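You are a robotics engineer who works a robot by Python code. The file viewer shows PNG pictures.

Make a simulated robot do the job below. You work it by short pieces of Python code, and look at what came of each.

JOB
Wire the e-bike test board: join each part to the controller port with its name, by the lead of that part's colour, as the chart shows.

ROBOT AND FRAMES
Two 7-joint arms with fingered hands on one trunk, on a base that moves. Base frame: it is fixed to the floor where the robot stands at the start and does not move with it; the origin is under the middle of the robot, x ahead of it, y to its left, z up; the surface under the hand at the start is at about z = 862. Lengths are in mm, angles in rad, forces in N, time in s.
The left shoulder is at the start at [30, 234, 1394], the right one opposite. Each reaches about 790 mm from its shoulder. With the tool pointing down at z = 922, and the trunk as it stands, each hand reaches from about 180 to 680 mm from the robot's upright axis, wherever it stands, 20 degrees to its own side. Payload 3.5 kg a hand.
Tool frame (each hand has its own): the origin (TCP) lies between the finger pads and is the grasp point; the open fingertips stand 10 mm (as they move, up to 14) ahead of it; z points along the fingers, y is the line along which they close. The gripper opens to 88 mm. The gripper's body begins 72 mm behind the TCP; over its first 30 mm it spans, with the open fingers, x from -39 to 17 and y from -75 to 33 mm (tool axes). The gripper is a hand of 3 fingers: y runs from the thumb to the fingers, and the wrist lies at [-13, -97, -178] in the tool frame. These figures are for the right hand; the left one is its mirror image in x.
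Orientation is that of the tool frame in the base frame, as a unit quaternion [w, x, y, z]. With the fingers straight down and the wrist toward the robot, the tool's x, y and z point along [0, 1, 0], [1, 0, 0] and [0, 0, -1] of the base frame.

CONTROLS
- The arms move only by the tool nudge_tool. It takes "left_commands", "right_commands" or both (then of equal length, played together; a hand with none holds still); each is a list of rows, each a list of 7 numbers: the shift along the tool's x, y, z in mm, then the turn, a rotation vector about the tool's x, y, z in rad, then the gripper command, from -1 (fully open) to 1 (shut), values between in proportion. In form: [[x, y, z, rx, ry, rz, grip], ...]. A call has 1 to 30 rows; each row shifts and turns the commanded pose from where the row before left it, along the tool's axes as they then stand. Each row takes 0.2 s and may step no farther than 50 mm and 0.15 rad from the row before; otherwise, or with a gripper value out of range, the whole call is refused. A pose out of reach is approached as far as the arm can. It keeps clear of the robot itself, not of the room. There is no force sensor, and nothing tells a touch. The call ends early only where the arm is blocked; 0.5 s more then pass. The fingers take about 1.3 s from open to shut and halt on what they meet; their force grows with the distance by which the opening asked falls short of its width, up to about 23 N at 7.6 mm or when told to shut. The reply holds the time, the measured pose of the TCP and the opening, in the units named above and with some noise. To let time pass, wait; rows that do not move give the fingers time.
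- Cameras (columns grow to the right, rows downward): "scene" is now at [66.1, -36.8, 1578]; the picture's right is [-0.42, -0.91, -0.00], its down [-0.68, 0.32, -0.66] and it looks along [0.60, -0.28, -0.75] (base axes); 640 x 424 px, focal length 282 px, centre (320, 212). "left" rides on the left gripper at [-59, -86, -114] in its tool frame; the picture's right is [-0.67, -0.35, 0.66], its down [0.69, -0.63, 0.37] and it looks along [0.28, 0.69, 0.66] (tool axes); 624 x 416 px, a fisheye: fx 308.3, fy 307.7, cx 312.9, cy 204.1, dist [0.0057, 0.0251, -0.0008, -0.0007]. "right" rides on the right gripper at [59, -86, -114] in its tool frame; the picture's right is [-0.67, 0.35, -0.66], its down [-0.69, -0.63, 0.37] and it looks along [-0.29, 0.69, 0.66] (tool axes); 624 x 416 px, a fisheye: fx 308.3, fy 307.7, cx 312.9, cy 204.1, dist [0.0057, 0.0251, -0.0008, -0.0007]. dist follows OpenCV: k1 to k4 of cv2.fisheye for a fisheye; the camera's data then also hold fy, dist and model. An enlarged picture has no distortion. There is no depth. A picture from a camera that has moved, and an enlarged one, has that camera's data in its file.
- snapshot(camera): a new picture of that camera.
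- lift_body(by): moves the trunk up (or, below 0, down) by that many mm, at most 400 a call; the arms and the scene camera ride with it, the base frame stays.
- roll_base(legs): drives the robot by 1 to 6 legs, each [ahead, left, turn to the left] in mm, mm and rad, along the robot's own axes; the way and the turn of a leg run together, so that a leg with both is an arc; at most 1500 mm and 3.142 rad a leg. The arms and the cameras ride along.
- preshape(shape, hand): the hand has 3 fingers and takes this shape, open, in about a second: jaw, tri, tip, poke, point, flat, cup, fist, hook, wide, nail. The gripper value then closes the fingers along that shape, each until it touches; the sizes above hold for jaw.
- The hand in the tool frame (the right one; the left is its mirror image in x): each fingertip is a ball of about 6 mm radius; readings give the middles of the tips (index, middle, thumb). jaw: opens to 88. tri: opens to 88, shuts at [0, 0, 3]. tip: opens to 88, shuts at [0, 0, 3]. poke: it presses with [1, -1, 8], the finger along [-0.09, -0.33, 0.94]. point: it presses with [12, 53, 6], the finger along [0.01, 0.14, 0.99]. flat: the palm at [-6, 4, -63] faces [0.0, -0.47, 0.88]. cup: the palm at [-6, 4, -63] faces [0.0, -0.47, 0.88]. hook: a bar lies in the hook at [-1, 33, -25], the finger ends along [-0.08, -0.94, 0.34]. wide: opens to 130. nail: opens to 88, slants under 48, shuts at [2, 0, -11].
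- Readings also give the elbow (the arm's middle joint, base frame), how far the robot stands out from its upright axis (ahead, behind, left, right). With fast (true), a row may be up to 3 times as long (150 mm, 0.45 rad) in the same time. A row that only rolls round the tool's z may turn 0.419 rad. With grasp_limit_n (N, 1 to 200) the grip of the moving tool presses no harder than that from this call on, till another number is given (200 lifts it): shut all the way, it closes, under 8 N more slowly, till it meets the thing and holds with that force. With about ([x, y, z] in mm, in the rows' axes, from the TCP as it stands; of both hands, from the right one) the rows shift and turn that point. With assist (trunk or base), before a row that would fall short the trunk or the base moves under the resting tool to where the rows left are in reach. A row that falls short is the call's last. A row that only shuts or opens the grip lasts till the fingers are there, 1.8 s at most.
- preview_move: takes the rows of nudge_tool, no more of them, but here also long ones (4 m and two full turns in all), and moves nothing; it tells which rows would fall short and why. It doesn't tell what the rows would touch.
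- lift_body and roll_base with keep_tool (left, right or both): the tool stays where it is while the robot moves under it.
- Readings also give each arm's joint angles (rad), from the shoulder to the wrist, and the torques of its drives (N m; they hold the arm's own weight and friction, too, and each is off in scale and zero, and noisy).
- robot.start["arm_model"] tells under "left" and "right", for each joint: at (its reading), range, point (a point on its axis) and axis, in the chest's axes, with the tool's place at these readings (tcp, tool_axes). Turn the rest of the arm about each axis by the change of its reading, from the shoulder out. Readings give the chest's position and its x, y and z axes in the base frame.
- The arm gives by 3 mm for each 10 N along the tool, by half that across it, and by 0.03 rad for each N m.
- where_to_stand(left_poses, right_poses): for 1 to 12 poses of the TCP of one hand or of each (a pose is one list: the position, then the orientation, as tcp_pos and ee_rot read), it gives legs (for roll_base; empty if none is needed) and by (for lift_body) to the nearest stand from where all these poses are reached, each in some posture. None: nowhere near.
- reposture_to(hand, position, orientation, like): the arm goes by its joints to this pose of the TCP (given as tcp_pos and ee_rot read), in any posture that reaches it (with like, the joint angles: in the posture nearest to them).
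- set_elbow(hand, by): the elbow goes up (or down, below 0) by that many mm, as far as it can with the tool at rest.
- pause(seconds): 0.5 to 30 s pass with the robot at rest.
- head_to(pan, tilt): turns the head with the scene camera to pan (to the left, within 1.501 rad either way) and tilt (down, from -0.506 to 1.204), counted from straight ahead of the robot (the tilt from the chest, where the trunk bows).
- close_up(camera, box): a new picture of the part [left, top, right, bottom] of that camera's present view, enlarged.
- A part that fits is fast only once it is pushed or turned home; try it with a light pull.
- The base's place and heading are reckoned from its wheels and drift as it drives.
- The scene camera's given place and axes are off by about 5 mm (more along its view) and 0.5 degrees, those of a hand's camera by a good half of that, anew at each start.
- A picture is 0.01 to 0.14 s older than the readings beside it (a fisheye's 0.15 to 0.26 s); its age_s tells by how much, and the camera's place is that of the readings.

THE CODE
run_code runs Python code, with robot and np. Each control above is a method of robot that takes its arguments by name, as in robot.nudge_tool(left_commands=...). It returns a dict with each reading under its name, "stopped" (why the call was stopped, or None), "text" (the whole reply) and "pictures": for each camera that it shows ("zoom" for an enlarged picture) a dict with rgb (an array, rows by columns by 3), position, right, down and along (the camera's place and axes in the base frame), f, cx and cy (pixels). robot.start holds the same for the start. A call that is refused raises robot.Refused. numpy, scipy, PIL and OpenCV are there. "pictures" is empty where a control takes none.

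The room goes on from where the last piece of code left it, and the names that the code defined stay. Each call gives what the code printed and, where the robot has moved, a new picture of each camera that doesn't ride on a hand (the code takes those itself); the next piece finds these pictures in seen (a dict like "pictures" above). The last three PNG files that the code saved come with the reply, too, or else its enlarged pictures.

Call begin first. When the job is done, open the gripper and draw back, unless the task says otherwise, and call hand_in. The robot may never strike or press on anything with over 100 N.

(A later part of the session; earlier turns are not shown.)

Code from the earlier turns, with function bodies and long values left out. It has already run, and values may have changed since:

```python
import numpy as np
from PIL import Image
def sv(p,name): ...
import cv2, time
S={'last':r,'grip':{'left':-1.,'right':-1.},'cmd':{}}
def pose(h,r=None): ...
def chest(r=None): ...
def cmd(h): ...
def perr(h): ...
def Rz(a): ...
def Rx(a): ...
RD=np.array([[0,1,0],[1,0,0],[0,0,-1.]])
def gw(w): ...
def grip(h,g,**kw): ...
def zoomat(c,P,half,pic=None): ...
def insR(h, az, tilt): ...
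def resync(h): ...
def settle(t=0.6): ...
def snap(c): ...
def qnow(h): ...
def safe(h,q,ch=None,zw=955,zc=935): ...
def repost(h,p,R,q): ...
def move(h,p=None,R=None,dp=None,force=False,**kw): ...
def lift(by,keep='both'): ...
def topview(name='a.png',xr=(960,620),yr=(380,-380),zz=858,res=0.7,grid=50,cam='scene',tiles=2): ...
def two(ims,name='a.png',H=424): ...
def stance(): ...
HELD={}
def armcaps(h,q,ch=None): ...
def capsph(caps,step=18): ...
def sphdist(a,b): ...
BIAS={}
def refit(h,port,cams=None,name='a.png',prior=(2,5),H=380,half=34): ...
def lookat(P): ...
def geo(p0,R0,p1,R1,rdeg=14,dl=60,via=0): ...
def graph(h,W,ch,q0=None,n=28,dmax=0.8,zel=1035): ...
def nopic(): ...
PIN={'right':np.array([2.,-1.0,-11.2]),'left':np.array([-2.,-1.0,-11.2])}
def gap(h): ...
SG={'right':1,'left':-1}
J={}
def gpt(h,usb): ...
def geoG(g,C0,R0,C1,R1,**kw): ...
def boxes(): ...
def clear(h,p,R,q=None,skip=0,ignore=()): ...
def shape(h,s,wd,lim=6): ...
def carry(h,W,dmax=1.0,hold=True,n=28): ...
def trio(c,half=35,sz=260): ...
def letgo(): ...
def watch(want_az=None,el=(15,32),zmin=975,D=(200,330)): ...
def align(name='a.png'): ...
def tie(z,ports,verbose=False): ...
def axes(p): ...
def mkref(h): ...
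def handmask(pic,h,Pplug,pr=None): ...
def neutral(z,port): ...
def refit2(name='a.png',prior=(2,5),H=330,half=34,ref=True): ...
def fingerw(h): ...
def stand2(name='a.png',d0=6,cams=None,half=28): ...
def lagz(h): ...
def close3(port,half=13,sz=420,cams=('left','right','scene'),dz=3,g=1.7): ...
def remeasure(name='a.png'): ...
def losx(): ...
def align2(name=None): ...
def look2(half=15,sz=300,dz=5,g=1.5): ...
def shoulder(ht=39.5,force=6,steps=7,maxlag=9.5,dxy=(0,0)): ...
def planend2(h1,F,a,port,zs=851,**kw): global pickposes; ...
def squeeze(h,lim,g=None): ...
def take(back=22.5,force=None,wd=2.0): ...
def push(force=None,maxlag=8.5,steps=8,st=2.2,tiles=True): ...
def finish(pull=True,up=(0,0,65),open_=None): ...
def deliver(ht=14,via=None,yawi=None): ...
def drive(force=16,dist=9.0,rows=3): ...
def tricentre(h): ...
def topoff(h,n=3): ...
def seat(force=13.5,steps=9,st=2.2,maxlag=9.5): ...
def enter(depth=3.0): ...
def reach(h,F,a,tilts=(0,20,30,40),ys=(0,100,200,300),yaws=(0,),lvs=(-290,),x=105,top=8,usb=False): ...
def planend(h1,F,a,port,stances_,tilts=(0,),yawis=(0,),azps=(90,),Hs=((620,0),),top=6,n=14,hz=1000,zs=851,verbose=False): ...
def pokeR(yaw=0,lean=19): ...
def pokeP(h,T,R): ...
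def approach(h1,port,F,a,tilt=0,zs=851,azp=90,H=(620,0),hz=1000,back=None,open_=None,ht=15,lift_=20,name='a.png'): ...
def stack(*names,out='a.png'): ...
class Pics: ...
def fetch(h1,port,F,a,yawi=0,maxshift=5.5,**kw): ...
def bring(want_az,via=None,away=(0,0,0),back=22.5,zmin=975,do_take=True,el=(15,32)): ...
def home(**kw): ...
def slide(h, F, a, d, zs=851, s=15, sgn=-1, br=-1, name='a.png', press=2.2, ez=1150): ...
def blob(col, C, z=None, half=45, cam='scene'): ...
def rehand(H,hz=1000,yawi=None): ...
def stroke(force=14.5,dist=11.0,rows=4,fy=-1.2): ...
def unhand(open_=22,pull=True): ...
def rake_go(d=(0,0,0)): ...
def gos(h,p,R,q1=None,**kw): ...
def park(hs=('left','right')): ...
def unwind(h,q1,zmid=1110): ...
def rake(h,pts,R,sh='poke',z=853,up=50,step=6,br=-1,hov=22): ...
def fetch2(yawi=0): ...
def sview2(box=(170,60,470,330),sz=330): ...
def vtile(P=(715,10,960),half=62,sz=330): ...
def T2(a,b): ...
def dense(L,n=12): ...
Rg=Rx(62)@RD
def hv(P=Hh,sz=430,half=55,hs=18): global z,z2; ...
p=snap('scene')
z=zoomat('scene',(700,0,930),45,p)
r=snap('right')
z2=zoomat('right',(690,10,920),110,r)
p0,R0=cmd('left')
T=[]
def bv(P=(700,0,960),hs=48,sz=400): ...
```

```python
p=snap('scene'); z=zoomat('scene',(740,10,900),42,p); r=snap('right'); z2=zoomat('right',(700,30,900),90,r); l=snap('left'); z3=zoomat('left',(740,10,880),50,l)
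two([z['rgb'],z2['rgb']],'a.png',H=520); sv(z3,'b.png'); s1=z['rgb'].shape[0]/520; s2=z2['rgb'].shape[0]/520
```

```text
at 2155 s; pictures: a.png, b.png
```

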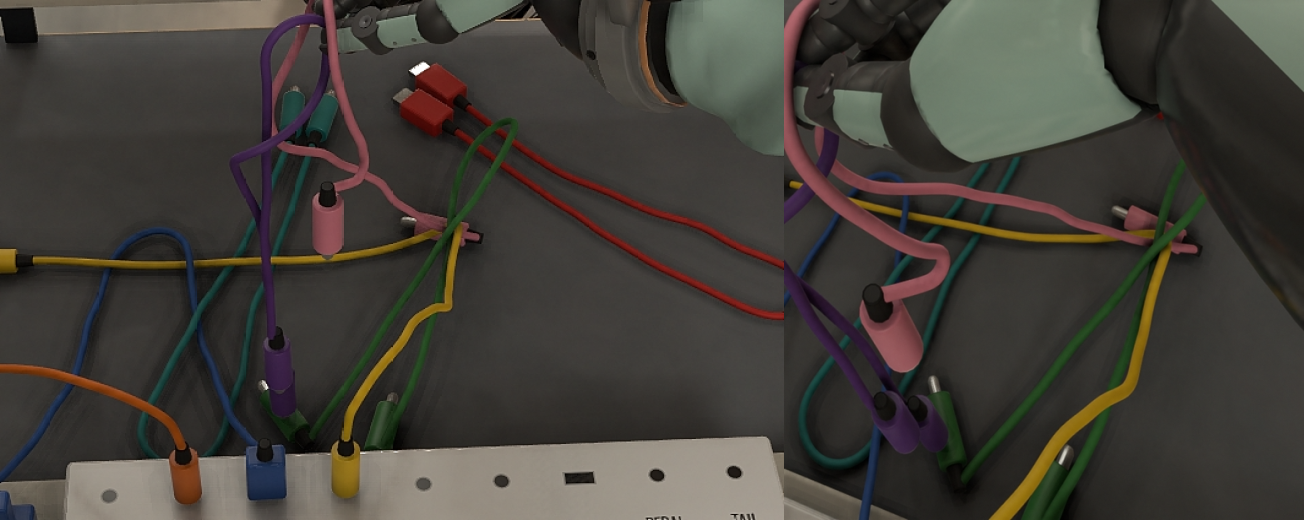

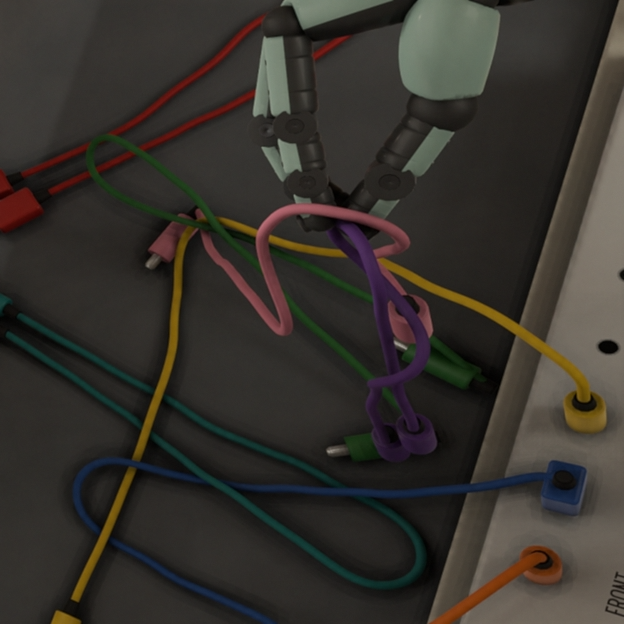

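```python
r=lift(-150,keep='right'); resync('left'); print(stance(),pose('left')[0],pose('right')[0],gap('left'),gap('right'),qnow('right'))
lookat((720,100,900)); p=snap('scene'); sv(zoomat('scene',(720,120,900),75,p),'a.png')
```

```text
lift None [-295.0, 159.0] False
(np.float64(92.20299434099503), np.float64(57.474367450320855), np.float64(-0.4770514920464699), -153.0) [ 688.72  233.83 1387.  ] [ 680.67   37.52 1120.8 ] 15.299999999999999 9.3 [ 1.03  0.72 -0.7   1.61 -2.19  0.79 -2.07]
at 2163 s; pictures: scene, a.png
```

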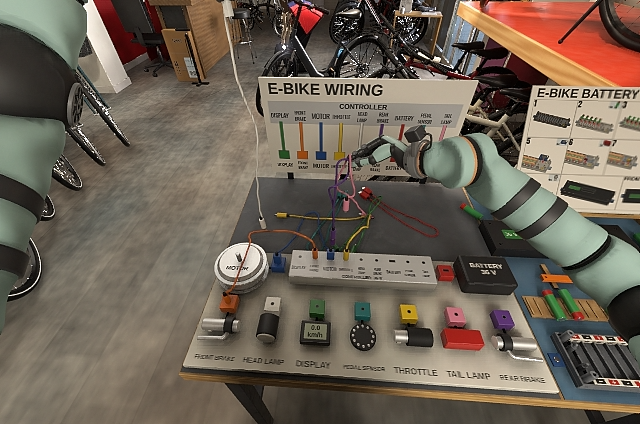

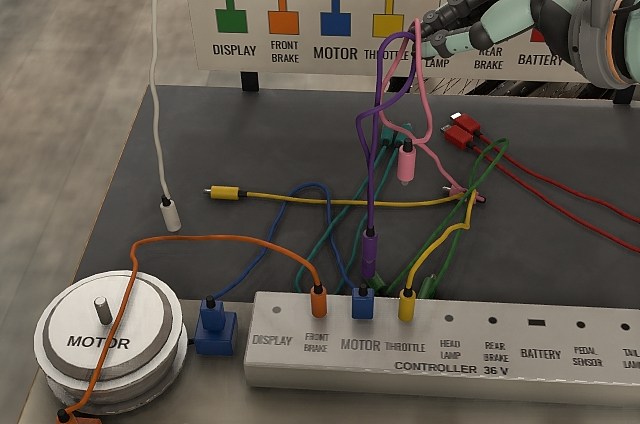

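```python
move('right',[712,25,1145],step=12,quiet=True); move('right',[735,-75,1145],step=12,quiet=True); settle(1.5); print(gap('right'))
lookat((740,-80,950)); p=snap('scene'); z=zoomat('scene',(740,-70,980),55,p); l=snap('left'); z2=zoomat('left',(740,-70,960),60,l)
two([z['rgb'],z2['rgb']],'a.png',H=520); s1=z['rgb'].shape[0]/520; s2=z2['rgb'].shape[0]/520
```

```text
9.3
at 2174 s; pictures: scene, a.png
```

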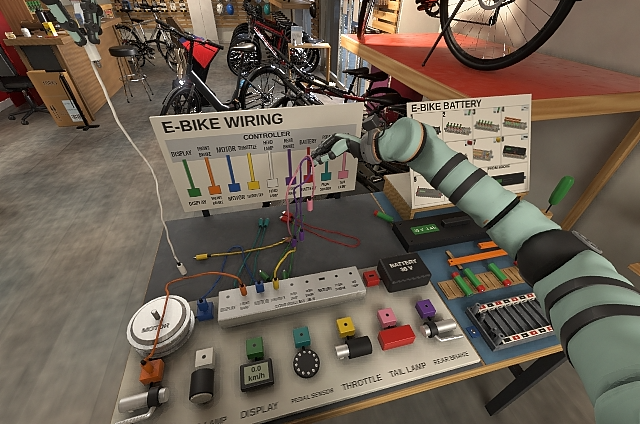

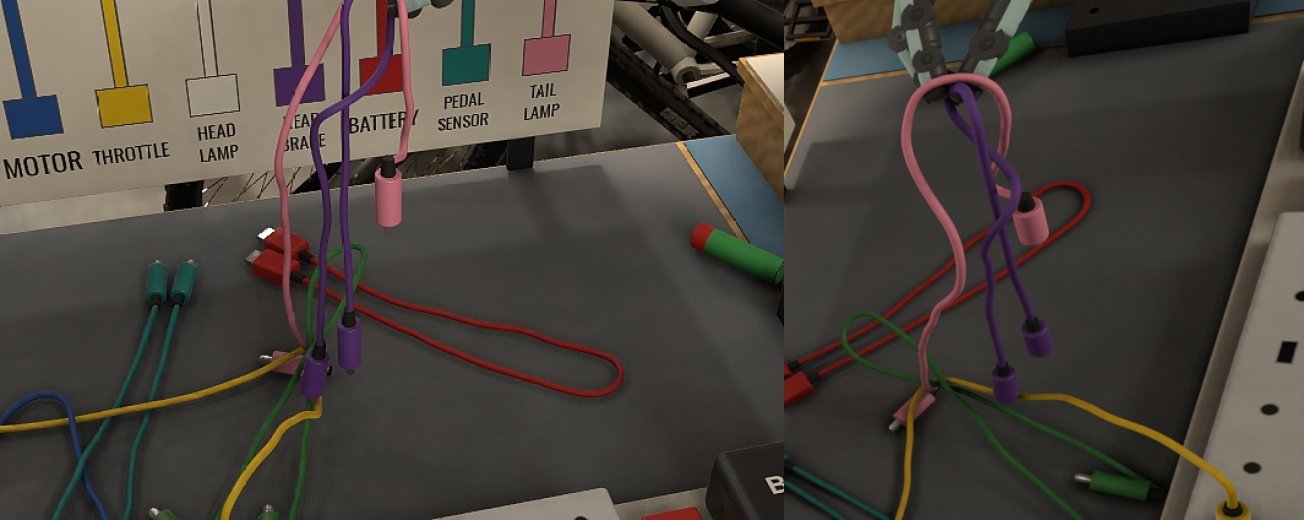

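```python
for n,a,b in (('A',(312,393),(1006,398)),('B',(350,365),(1040,352)),('P1',(389,221),(1033,240))): print(n,T2(a,b))
print(pose('right')[0]); nopic()
```

```text
A (array([730.25, -20.62, 897.62]), [0.11, 0.11])
B (array([712.89, -40.17, 932.55]), [0.03, 0.03])
P1 (array([ 711.19,  -61.84, 1029.6 ]), [0.51, 0.51])
[ 734.62  -75.32 1143.9 ]
at 2174 s; pictures: a.png
```

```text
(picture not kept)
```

```python
T=[]
def sc(P=(760,-130,900),hs=50,sz=330):
    return cv2.resize(zoomat('scene',P,hs)['rgb'],(int(sz*640/424),sz))
move('right',[794,-122,1130],step=12,quiet=True); settle(1.5)
move('right',[794,-126,1104],step=6,quiet=True); move('right',[792,-155,1086],step=6,quiet=True); settle(0.5); T.append(sc())
move('right',[742,-135,1084],step=8,quiet=True); settle(1.2); T.append(sc())
move('right',[742,-137,1068],step=6,quiet=True); move('right',[738,-175,1042],step=7,quiet=True); settle(0.5); T.append(sc()); print(gap('right'),qnow('right'))
T.append(cv2.resize(zoomat('left',(760,-100,880),45)['rgb'],(330,330)))
Image.fromarray(np.vstack([np.hstack(T[:2]),np.hstack([T[2],T[3],np.zeros((330,T[0].shape[1]-330,3),np.uint8)])])).save('a.png')
```

```text
Traceback (most recent call last):
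  File "code288", line 4, in <module>
    move('right',[794,-122,1130],step=12,quiet=True); settle(1.5)
    ~~~~^^^^^^^^^^^^^^^^^^^^^^^^^^^^^^^^^^^^^^^^^^^^
  File "code29", line 70, in move
    if bad or e>3: raise RuntimeError(f'guard {h} {bad} e={e:.1f} q={q} {lowpts(h,q)}')
                   ^^^^^^^^^^^^^^^^^^^^^^^^^^^^^^^^^^^^^^^^^^^^^^^^^^^^^^^^^^^^^^^^^^^^
RuntimeError: guard right ['limit'] e=20.1 q=[ 1.13  0.7  -0.46  0.89 -1.73  1.03 -2.97] {'tcp': array([ 790.6 , -130.51, 1125.43]), 'elbow': array([ 400.21, -307.32, 1153.11]), 'wrist': array([ 682.64, -284.69, 1201.13]), 'cam': array([ 701.74, -195.74, 1233.7 ])}
at 2174 s; pictures: none, as the robot has not moved
```

```python
for yw in (-20,-30,-40):
    Q=Rz(yw); oA=Q@[-4,55,0]; oB=Q@[-22,35,0]; oP=Q@[-23,13,0]; R1=Q@Rg
    pts=[np.array([790,-70,1130])-oA,np.array([790,-72,1104])-oA,np.array([790,-100,1086])-oA,np.array([722,-95,1084])-oB,np.array([722,-97,1068])-oB,np.array([720,-135,1042])-oB,np.array([690,-200,985])-oP]
    W=geo(*cmd('right'),pts[0],R1)+[(p_,R1) for p_ in pts[1:]]+geo(pts[-1],R1,np.array([750,-285,890.]),Q@Rx(25)@RD)
    path,c=graph('right',W,chest(),q0=qnow('right'),dmax=0.8); print(yw,c,None if not path else [q.round(1) for q in path[::3]])
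nopic()
```

```text
-20 1.7668227284558502 [array([ 1. ,  0.8, -0.6,  1.3, -1.9,  0.8, -2.4]), array([ 0.9,  0.8, -0.6,  1.3, -2. ,  0.7, -2.3]), array([ 0.7,  0.9, -0.6,  1.5, -2. ,  0.5, -2.2]), array([ 0.8,  1. , -0.8,  1.1, -1.9,  0.6, -2.5])]
-30 6.568308887198861 [array([ 1. ,  0.8, -0.6,  1.4, -2. ,  0.8, -2.3]), array([ 1. ,  0.9, -0.7,  1.5, -2.6,  0.7, -1.6]), array([ 0.8,  0.9, -0.6,  1.7, -2.7,  0.8, -1.6]), array([ 0.7,  1. , -0.7,  1.4, -2.4,  0.5, -1.9])]
-40 ('break', 2) None
at 2174 s; pictures: a.png
```

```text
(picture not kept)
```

```python
Q=Rz(-20); oA=Q@[-4,55,0]; oB=Q@[-22,35,0]; oP=Q@[-23,13,0]; R1=Q@Rg
pts=[np.array([790,-70,1130])-oA,np.array([790,-72,1104])-oA,np.array([790,-100,1086])-oA,np.array([722,-95,1084])-oB,np.array([722,-97,1068])-oB,np.array([720,-135,1042])-oB,np.array([690,-200,985])-oP]
T=[]
carry('right',geo(*cmd('right'),pts[0],R1,dl=30,rdeg=7),hold=False); settle(2.0); T.append(sc())
move('right',pts[1],step=6,quiet=True); move('right',pts[2],step=6,quiet=True); settle(0.5); T.append(sc())
move('right',pts[3],step=8,quiet=True); settle(1.2); T.append(sc())
move('right',pts[4],step=6,quiet=True); move('right',pts[5],step=7,quiet=True); settle(0.5); T.append(sc()); print(gap('right'),qnow('right'))
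Image.fromarray(np.vstack([np.hstack(T[:2]),np.hstack(T[2:])])).save('a.png')
```

```text
7.7 [ 0.76  0.98 -0.61  1.48 -2.    0.52 -2.14]
at 2190 s; pictures: scene, a.png
```

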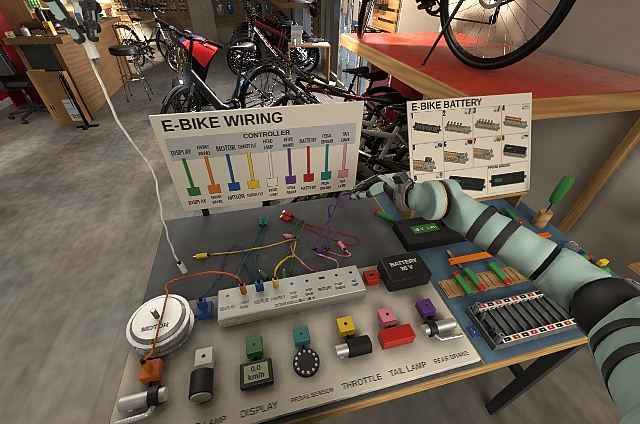

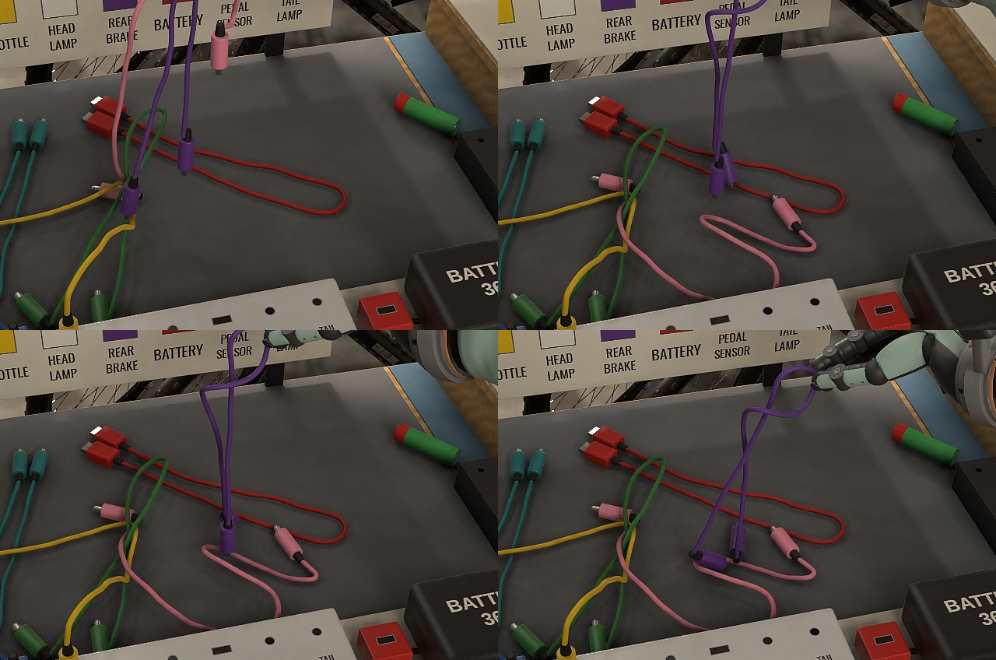

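```python
move('right',[715,-150,1075],step=8,quiet=True); move('right',[715,-160,1140],step=10,quiet=True); settle(1.0); print(gap('right'),S['last']['right_fingertips'])
topview('a.png',xr=(960,580),yr=(330,-380),res=0.62,tiles=2)
```

```text
7.7 [[6.1, 1.8, 3.6], [-9.0, -2.0, 2.0], [-0.4, -7.8, 3.2]]
at 2195 s; pictures: scene, a.png
```

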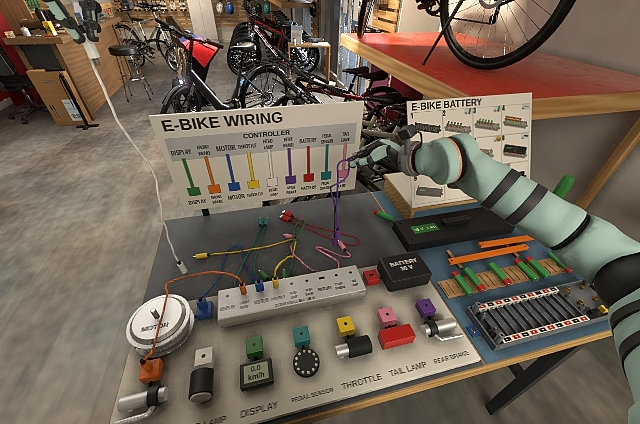

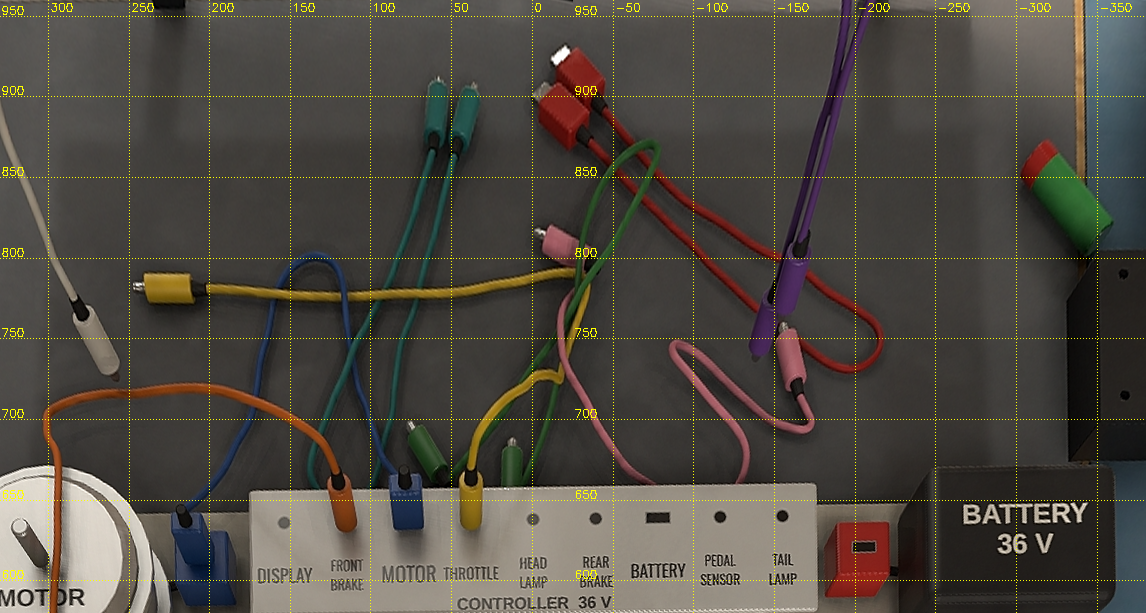

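```python
p0,R0=cmd('left'); T=[]
carry('left',[(np.array([700,245,1378.]),R0),(np.array([712,250,1366.]),R0)]); lookat((720,200,900)); settle(2.0); T.append(sc((720,220,890),hs=45))
carry('left',[(np.array(v,float),R0) for v in ([714,250,1352],[716,240,1340],[716,220,1328])]); settle(0.5); T.append(sc((720,220,890),hs=45))
carry('left',[(np.array(v,float),R0) for v in ([716,195,1312],[712,165,1290],[705,135,1265])]); settle(0.5); T.append(sc((720,220,890),hs=45))
lift(-93,keep='both'); print(stance(),pose('left')[0],qnow('left'),gap('left'),gap('right')); lookat((720,100,900)); T.append(sc((720,120,920),hs=70))
Image.fromarray(np.vstack([np.hstack(T[:2]),np.hstack(T[2:])])).save('a.png')
```

```text
lift None [-202.0, 252.0] False
(np.float64(92.20299434099503), np.float64(57.474367450320855), np.float64(-0.4770514920464699), -246.0) [ 703.6   134.07 1265.7 ] [ 1.92  0.49 -0.31  0.94  1.77 -2.31  0.96] 15.0 7.7
at 2216 s; pictures: scene, a.png
```

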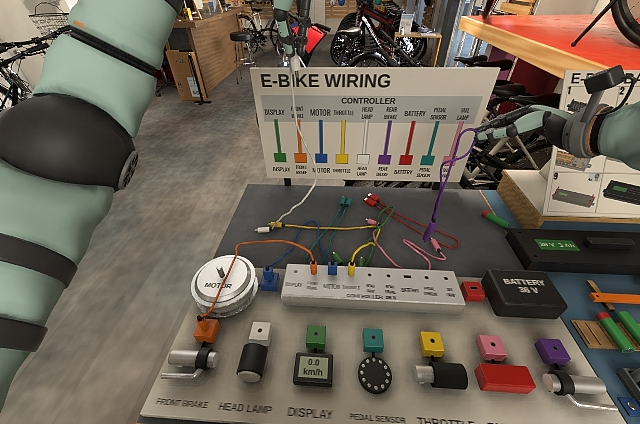

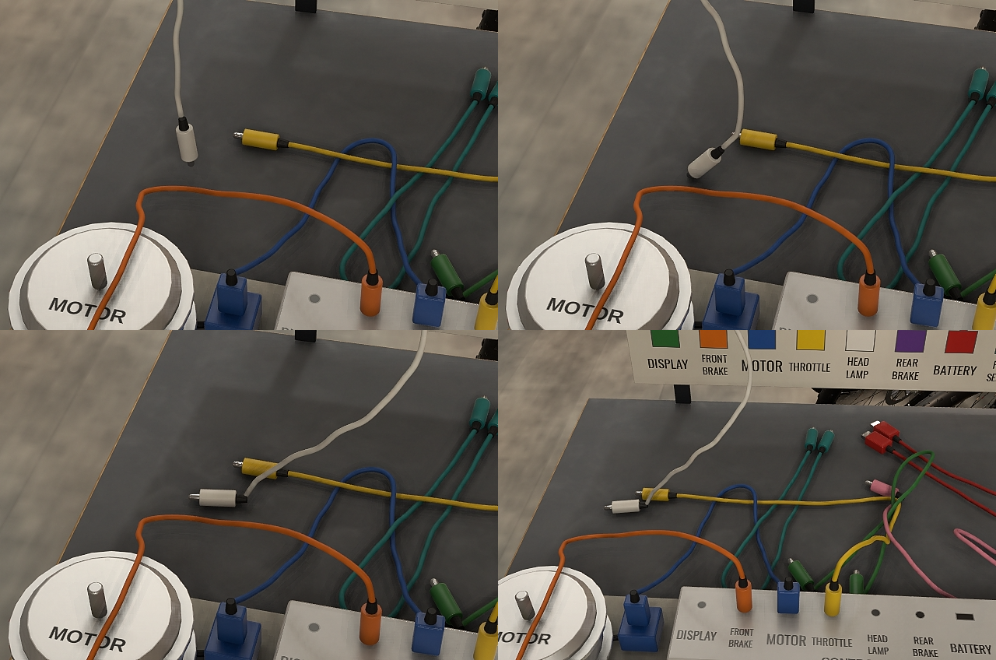

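```python
R2=Rz(-30)@Rg
W=geo(*cmd('right'),np.array([690,-320,1140.]),R2,dl=30,rdeg=7)
for Rf,pf in ((Rz(-45)@Rx(50)@RD,[820,-235,905.]),(Rz(-30)@Rx(50)@RD,[810,-235,905.])):
    W2=W+geo(W[-1][0],R2,np.array([760,-320,1060.]),R2)+geo(np.array([760,-320,1060.]),R2,np.array(pf),Rf)
    path,c=graph('right',W2,chest(),q0=qnow('right'),dmax=0.8); print(c,None if not path else [q.round(1) for q in path[::3]])
carry('right',W,hold=False); lookat((740,-230,950)); settle(2.0); print(gap('right'),qnow('right'))
p=snap('scene'); z=zoomat('scene',(720,-260,930),55,p); l=snap('left'); z2=zoomat('left',(720,-260,930),50,l)
two([z['rgb'],z2['rgb']],'a.png',H=520); s1=z['rgb'].shape[0]/520; s2=z2['rgb'].shape[0]/520
```

```text
3.878490872022337 [array([ 1.1,  1.4, -0.6,  1.8, -2. ,  0.8, -1.9]), array([ 1.2,  1.7, -0.9,  1.7, -1.5,  0.5, -2. ]), array([ 1.4,  1.7, -1.3,  1.6, -1.1,  0.3, -2.3]), array([ 1.9,  1.3, -2.2,  1.4, -0.3, -0.2, -2.6])]
0.8852969767773339 [array([ 1. ,  1.3, -0.4,  1.8, -2. ,  0.9, -1.9]), array([ 0.9,  1.5, -0.4,  1.7, -1.8,  0.7, -2. ]), array([ 0.9,  1.5, -0.6,  1.6, -1.6,  0.6, -2.2]), array([ 1.1,  1.3, -0.9,  1.4, -1.8,  0.4, -2.1])]
7.7 [ 0.81  1.63 -0.42  1.67 -1.56  0.65 -2.1 ]
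at 2230 s; pictures: scene, a.png
```

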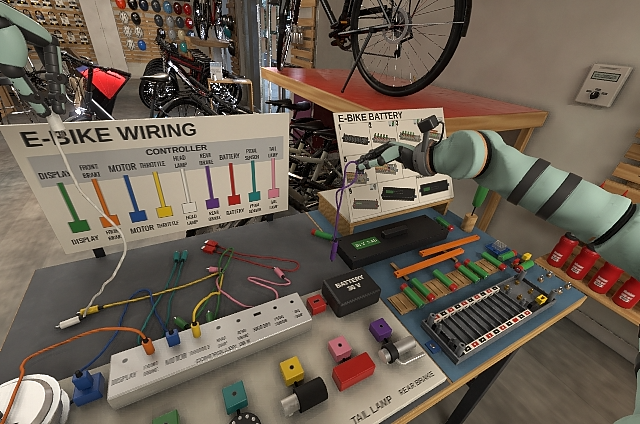

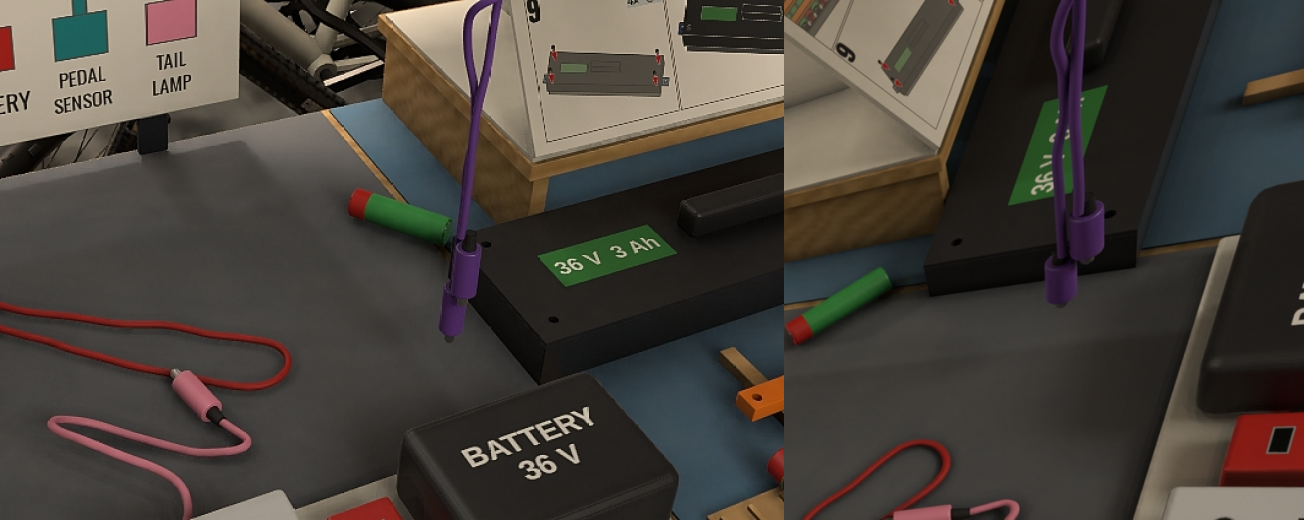

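```python
for n,a,b in (('A',(449,334),(1061,300)),('B',(462,294),(1087,254))): print(n,T2(a,b))
print(pose('right')[0],gap('right'),gap('left'),stance())
print('box corners',T2((540,385),(1136,267)),T2((466,292),(929,296)))
nopic()
```

```text
A (array([ 699.84, -286.92,  888.73]), [0.25, 0.25])
B (array([ 687.81, -283.55,  926.34]), [0.08, 0.08])
[ 689.49 -319.9  1141.  ] 7.7 15.0 (np.float64(92.20299434099503), np.float64(57.474367450320855), np.float64(-0.4770514920464699), -241.0)
box corners (array([ 678.37, -335.53,  852.66]), [0.42, 0.42]) (array([ 788.13, -354.91,  828.12]), [0.77, 0.77])
at 2230 s; pictures: a.png
```

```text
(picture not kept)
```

```python
T=[]; P_=(760,-240,885)
move('right',[680,-303,1125],step=5,quiet=True); settle(1.5)
move('right',[681,-302,1110],step=4,quiet=True); move('right',[712,-290,1094],step=6,quiet=True); move('right',[745,-290,1090],step=6,quiet=True); settle(0.5); T.append(sc(P_))
move('right',[778,-308,1090],step=6,quiet=True); settle(1.2); T.append(sc(P_))
move('right',[779,-307,1073],step=4,quiet=True); move('right',[805,-290,1055],step=6,quiet=True); move('right',[825,-270,1030],step=7,quiet=True); settle(0.5); T.append(sc(P_)); print(gap('right'),qnow('right'))
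T.append(T[-1]*0)
Image.fromarray(np.vstack([np.hstack(T[:2]),np.hstack(T[2:])])).save('a.png')
```

```text
7.7 [ 1.11  1.08 -0.67  1.15 -1.76  0.61 -2.3 ]
at 2250 s; pictures: scene, a.png
```

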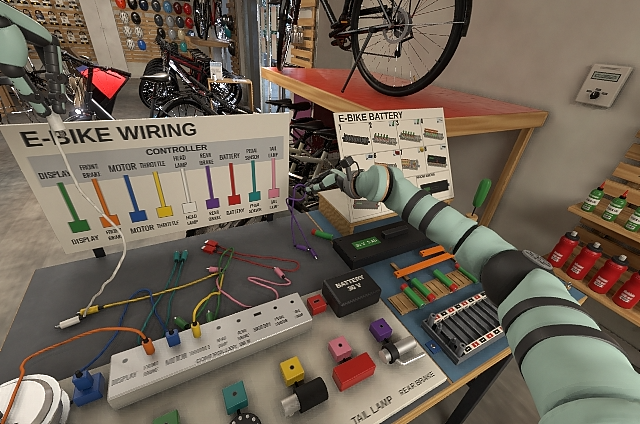

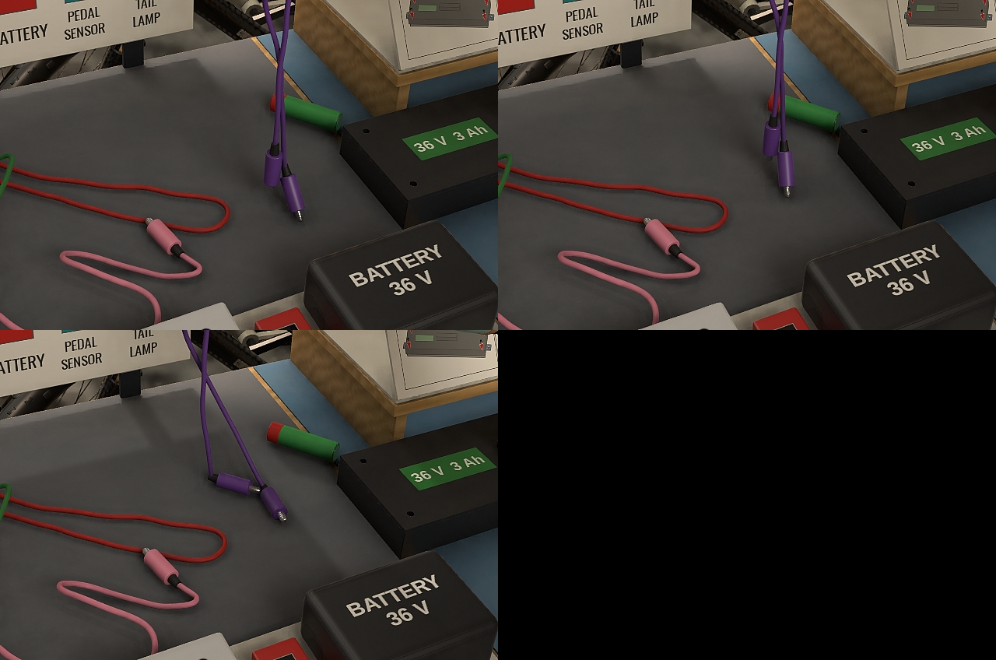

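```python
T=[]
move('right',[826,-255,1044],step=5,quiet=True); move('right',[828,-215,1044],step=5,quiet=True); settle(0.5); T.append(sc(P_))
move('right',[835,-195,1010],step=7,quiet=True); Rf=Rz(-30)@Rx(50)@RD
carry('right',geo(*cmd('right'),np.array([835,-165,950.]),Rf,dl=25,rdeg=6),hold=False); settle(0.5); T.append(sc(P_)); print(gap('right'),qnow('right'),pose('right')[0])
Image.fromarray(np.hstack(T)).save('a.png')
```

```text
7.7 [ 1.35  0.97 -1.21  1.2  -2.23  0.52 -1.62] [ 835.39 -165.38  949.3 ]
at 2259 s; pictures: scene, a.png
```

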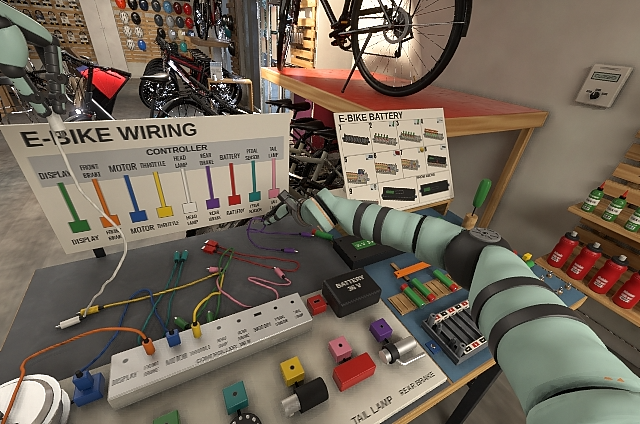

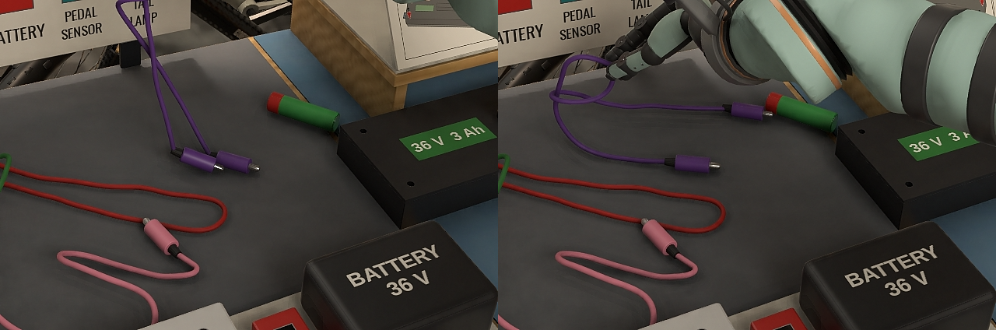

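```python
T=[]; P_=(810,-190,885)
carry('right',geo(*cmd('right'),np.array([838,-120,950.]),Rf,dl=15),hold=False); settle(0.5); T.append(sc(P_))
carry('right',geo(*cmd('right'),np.array([838,-95,935.]),Rf,dl=15),hold=False); settle(0.5); T.append(sc(P_)); print(gap('right'),qnow('right'),pose('right')[0])
Image.fromarray(np.hstack(T)).save('a.png')
```

```text
7.7 [ 1.4   0.84 -1.28  1.19 -2.49  0.57 -1.35] [836.78 -95.24 935.4 ]
at 2266 s; pictures: scene, a.png
```

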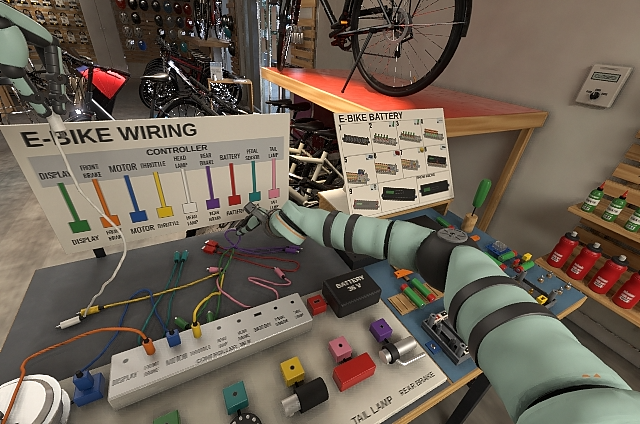

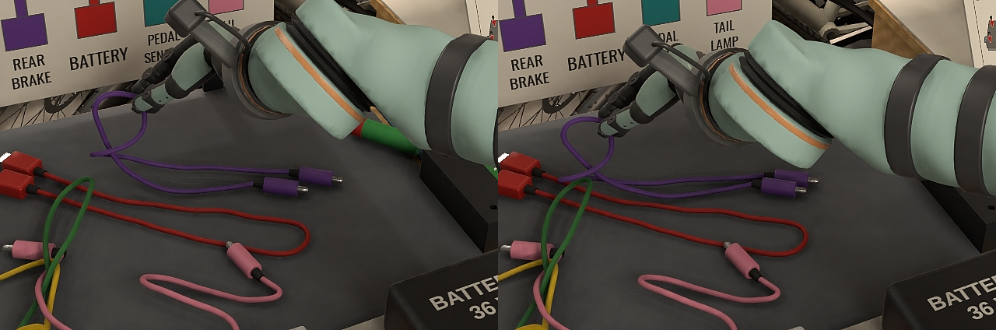

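```python
T=[]
carry('right',geo(*cmd('right'),np.array([838,-125,935.]),Rf,dl=12),hold=False); settle(0.5); T.append(sc(P_))
carry('right',geo(*cmd('right'),np.array([838,-143,935.]),Rf,dl=12),hold=False); settle(0.5); T.append(sc(P_)); print(gap('right'),qnow('right'),pose('right')[0])
Image.fromarray(np.hstack(T)).save('a.png')
```

```text
7.7 [ 1.38  0.92 -1.3   1.18 -2.31  0.48 -1.47] [ 839.78 -142.16  934.3 ]
at 2270 s; pictures: scene, a.png
```

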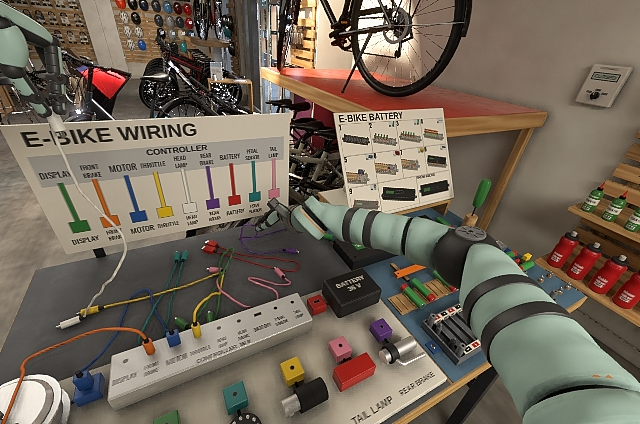

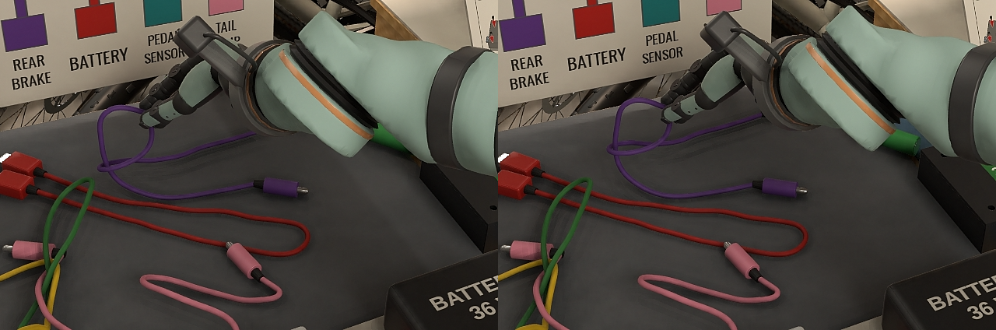

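```python
grip('right',gw(40)); settle(0.6)
p0,R0=cmd('right'); carry('right',geo(p0,R0,p0-R0[:,2]*45+[0,0,15],R0,dl=20),hold=False)
p0,R0=cmd('right'); carry('right',geo(p0,R0,np.array([700,-220,1090.]),Rz(-10)@Rx(35)@RD,dl=50),hold=False)
lookat((780,-120,870)); topview('a.png',xr=(960,580),yr=(330,-380),res=0.62,tiles=2); print(qnow('right'))
```

```text
right width 38.4 tips [[4.8, 25.9, 3.4], [-9.1, 26.1, 3.8], [0.2, -27.4, 3.5]] 
[ 1.62  1.49 -1.27  1.64 -1.62  0.89 -2.45]
at 2280 s; pictures: scene, a.png
```

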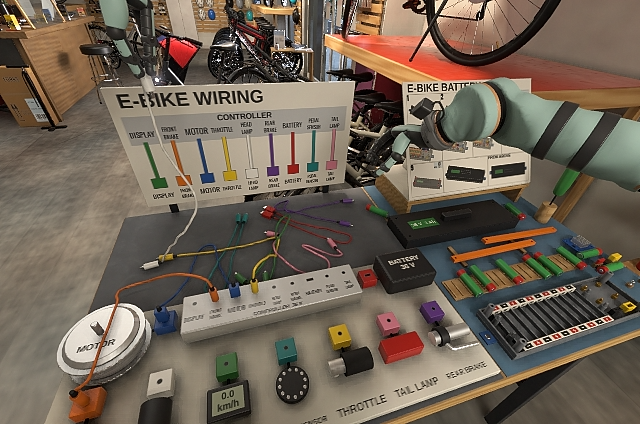

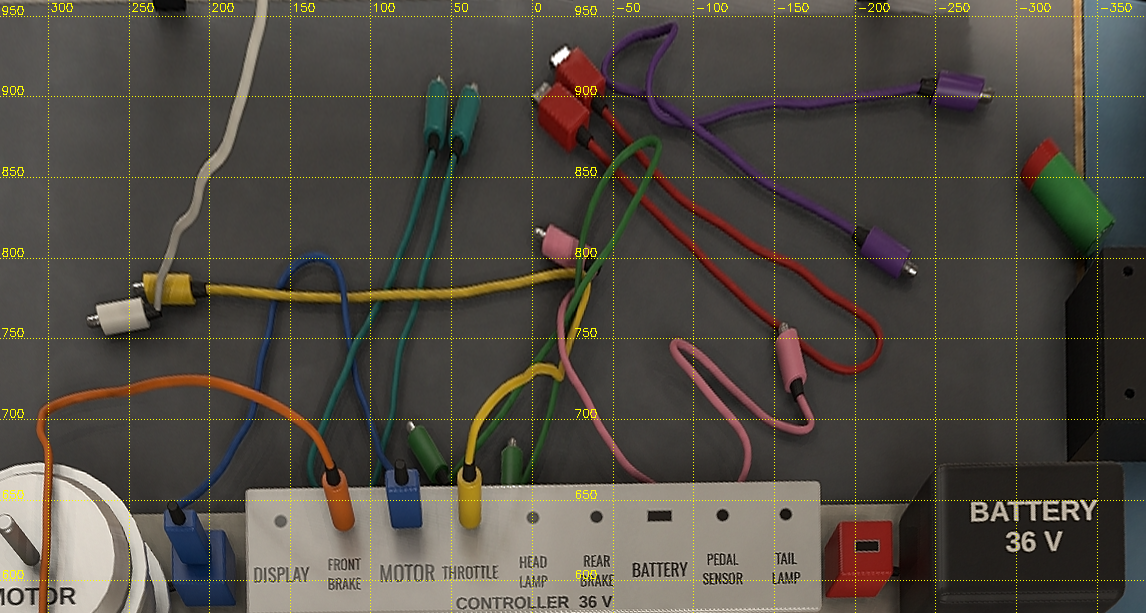

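```python
print(J['port'],J['h1'],J['h2'],J['yawi'],HELD.keys(), HELD['left'])
p0,R0=cmd('left'); carry('left',geo(p0,R0,np.array([640,30,1010.]),R0,dl=50)); print(gap('left'),qnow('left'),S['last']['left_fingertips'])
lookat((630,20,950)); C_=pose('left')[0]
two([zoomat('scene',C_,22)['rgb'],zoomat('left',C_,70)['rgb'],zoomat('right',C_,35)['rgb']],'a.png',H=400)
```

```text
c_white right left -30 dict_keys(['left']) {'col': 'white', 'F': array([-0.83, -0.31, 26.03]), 'a': array([-0.02,  0.  ,  1.  ]), 'w': array([-0.,  1., -0.])}
12.95 [ 1.51  0.58 -0.93  1.66  1.51 -1.69  1.29] [[-5.9, -3.9, 0.3], [6.8, 9.8, 4.9], [0.0, -10.0, 3.6]]
at 2289 s; pictures: scene, a.png
```

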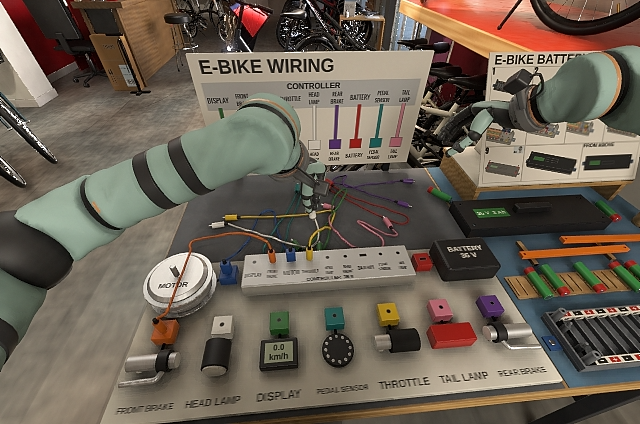

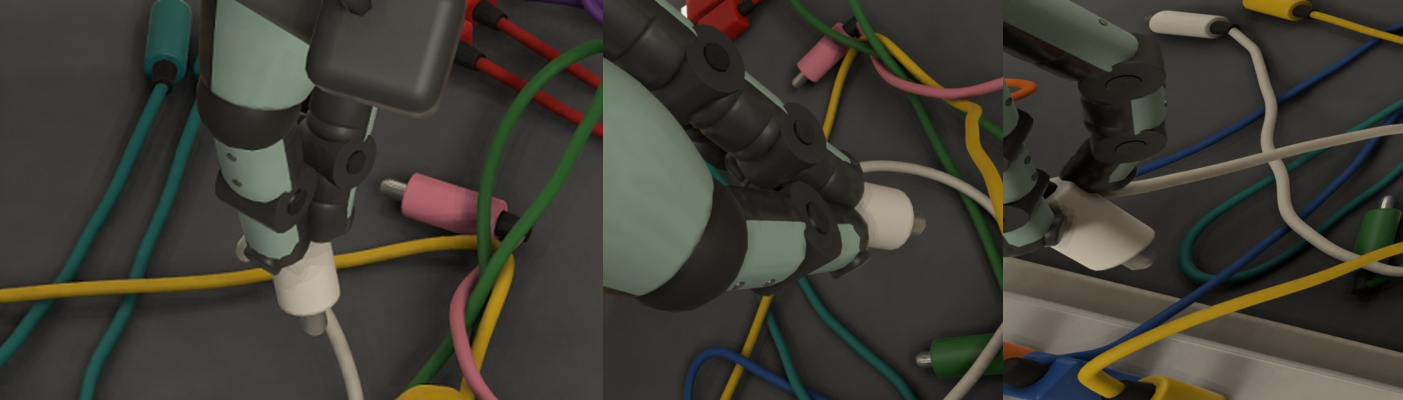

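```python
print(SG)
HELD['left']['F']=np.array([0,0,32.]); BIAS.clear()
refit('left','c_white',cams=('left','right','scene'),prior=(6,20),name='a.png'); print(S['fit'],S['last']['left_fingertips'])
```

```text
{'right': 1, 'left': -1}
held [-0.7  0.9 29.7] [-0.15  0.01  0.99] | a [-0.06 -0.13 -0.99] tip-port [30.4 25.4 73.6]  ties [None, None, None]
(array([639.01,  28.95, 980.46]), array([-0.06, -0.13, -0.99]), array([ 0.87, -0.5 ,  0.01])) [[-5.9, -2.9, 0.8], [6.8, 9.8, 4.9], [0.0, -10.0, 3.2]]
at 2291 s; pictures: scene, a.png
```

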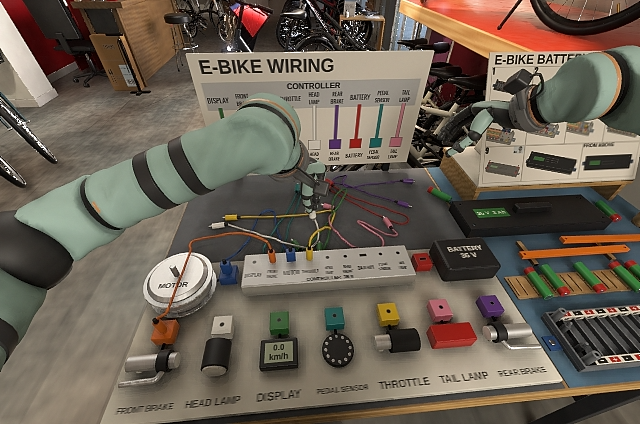

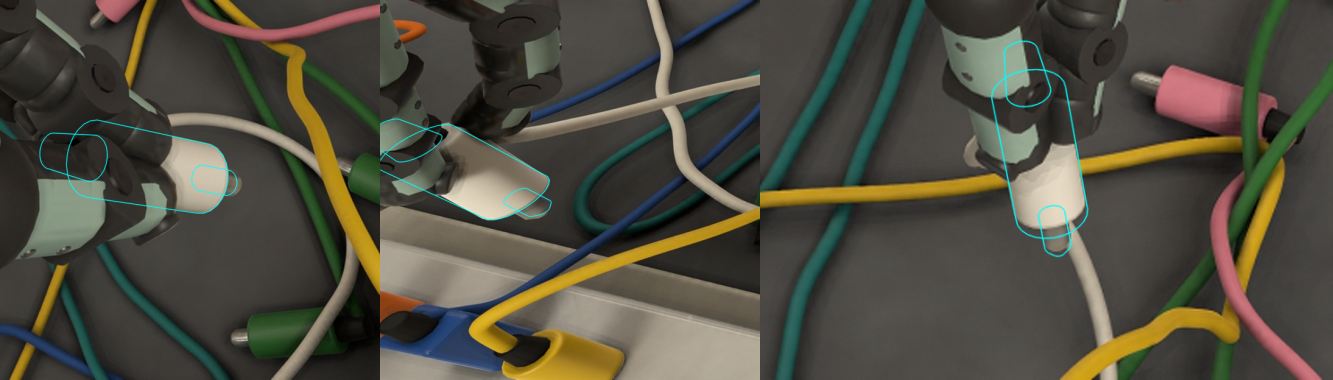

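```python
F,a,w=S['fit']; print(PIN); g=gpt('right',False); C=F-7.5*a; OPT={}
for yw in (0,-15,-30):
    x_=-a; z_=Rz(yw)@[0,1.,0]; z_=z_-(z_@x_)*x_; z_/=np.linalg.norm(z_); R=np.stack([x_,np.cross(z_,x_),z_],1)
    Hc=np.array([620,0,1000.]); R1=insR('right',90,45)
    W=[(C-R@g-z_*70,R),(C-R@g-z_*25,R),(C-R@g,R)]+geoG(g,C,R,Hc,R1,rdeg=16)
    path,c=graph('right',W,chest(),dmax=0.8); OPT[yw]=(W,path,R)
    print(yw,c,None if not path else (path[0].round(1),path[2].round(1),path[-1].round(1),clear('right',*W[2],path[2]),safe('right',path[2]),sphdist(capsph(armcaps('right',path[1])),capsph(armcaps('left',qnow('left'))))))
print(qnow('right')); nopic()
```

```text
{'right': array([  2. ,  -1. , -11.2]), 'left': array([ -2. ,  -1. , -11.2])}
0 2.9443173698154133 (array([ 1.6,  1.2, -1.9,  1.9, -1.3, -0.6, -1.5]), array([ 1.7,  1. , -1.9,  1.8, -1. , -0.6, -1.8]), array([ 2.3,  0.9, -2.4,  2. , -0.2, -0.4, -2.6]), [('plug_c_yellow', 42), ('plug_c_blue', 46), ('ctrl', 50)], [], 6.27468745755219)
-15 2.479945750829422 (array([ 1.6,  1.2, -1.9,  2.1, -0.5, -0.8, -2.2]), array([ 1.7,  1. , -1.9,  2. , -0.3, -0.9, -2.2]), array([ 2.3,  0.9, -2.4,  2. , -0.2, -0.4, -2.6]), [('plug_c_yellow', 43), ('plug_c_blue', 46), ('ctrl', 49)], [], 6.525065470502238)
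-30 3.717648996982752 (array([ 1.7,  1.1, -2. ,  2.3, -0. , -1.4, -2.2]), array([ 1.7,  0.9, -1.9,  2.1,  0.1, -1.4, -2.2]), array([ 2.3,  0.9, -2.4,  2. , -0.2, -0.4, -2.6]), [('plug_c_yellow', 40), ('plug_c_blue', 47), ('ctrl', 47)], [], 7.326898944722853)
[ 1.61  1.49 -1.28  1.64 -1.62  0.89 -2.45]
at 2291 s; pictures: a.png
```

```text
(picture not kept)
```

```python
W,path,R=OPT[0]; shape('right','nail',25)
ok=gos('right',W[0][0],R,q1=path[0]); print(ok,qnow('right')); assert ok
assert repost('right',*W[1],path[1]); settle(0.6); eR=perr('right')[0]; print(eR,gap('left'))
BIAS.clear(); refit('left','c_white',cams=('left','right','scene'),prior=(3,10),name='a.png'); print(S['fit'],S['last']['left_fingertips'])
```

```text
True [ 1.6   1.21 -1.83  1.87 -1.35 -0.5  -1.57]
[-0.01  0.73 -0.27] 13.45
held [ 0.6  0.5 29.7] [-0.08 -0.01  1.  ] | a [-0.05 -0.06 -1.  ] tip-port [31.2 27.7 73.9]  ties [None, None, None]
(array([639.71,  30.64, 980.79]), array([-0.05, -0.06, -1.  ]), array([ 0.86, -0.5 , -0.01])) [[-5.9, -2.9, 0.8], [6.8, 9.8, 4.9], [0.0, -10.0, 3.2]]
at 2302 s; pictures: scene, a.png
```

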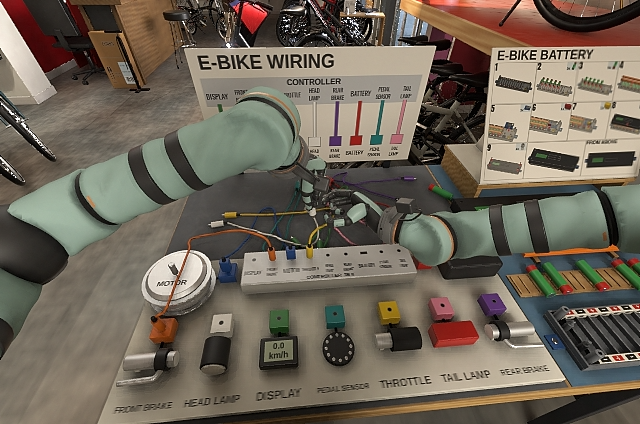

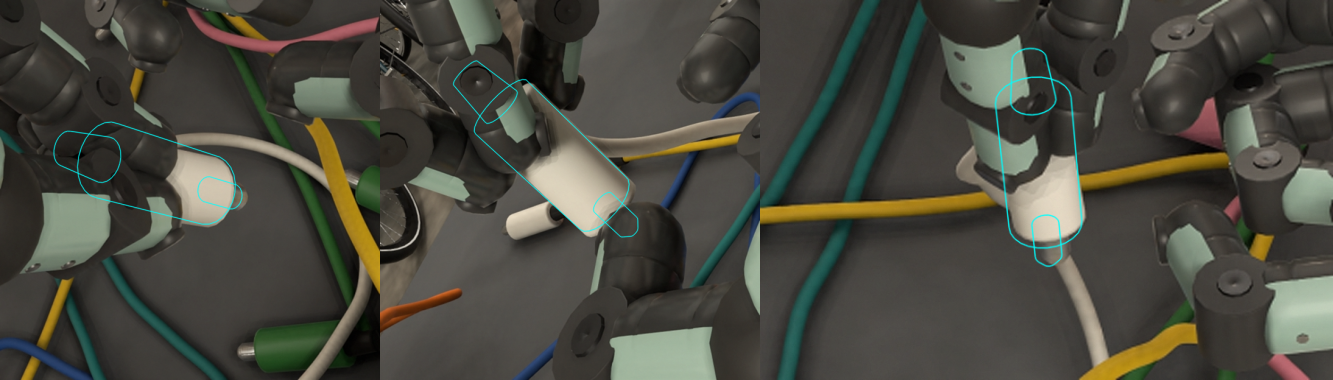

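```python
F,a,w=S['fit']; x_=-a; z_=np.array([0,1.,0]); z_=z_-(z_@x_)*x_; z_/=np.linalg.norm(z_); R=np.stack([x_,np.cross(z_,x_),z_],1)
C=F-8*a+2*z_
move('right',C-R@g-z_*12-0.7*eR,R,step=5,quiet=True,force=True); move('right',C-R@g-0.7*eR,R,step=4,quiet=True,force=True); settle(0.5); T=[trio(C,sz=260)]
squeeze('right',6,1.0); settle(0.8); T.append(trio(C,sz=260)); print(gap('right'),S['last']['right_fingertips'],S['last']['left_fingertips'])
Image.fromarray(np.vstack(T) if T[0].shape[1]>T[0].shape[0] else np.hstack(T)).save('a.png')
```

```text
20.4 [[2.5, 7.6, -10.5], [-7.2, -2.5, -47.2], [1.8, -12.8, -10.3]] [[-5.9, -2.9, 0.8], [6.8, 9.8, 4.9], [0.4, -9.9, 3.6]]
at 2306 s; pictures: scene, a.png
```

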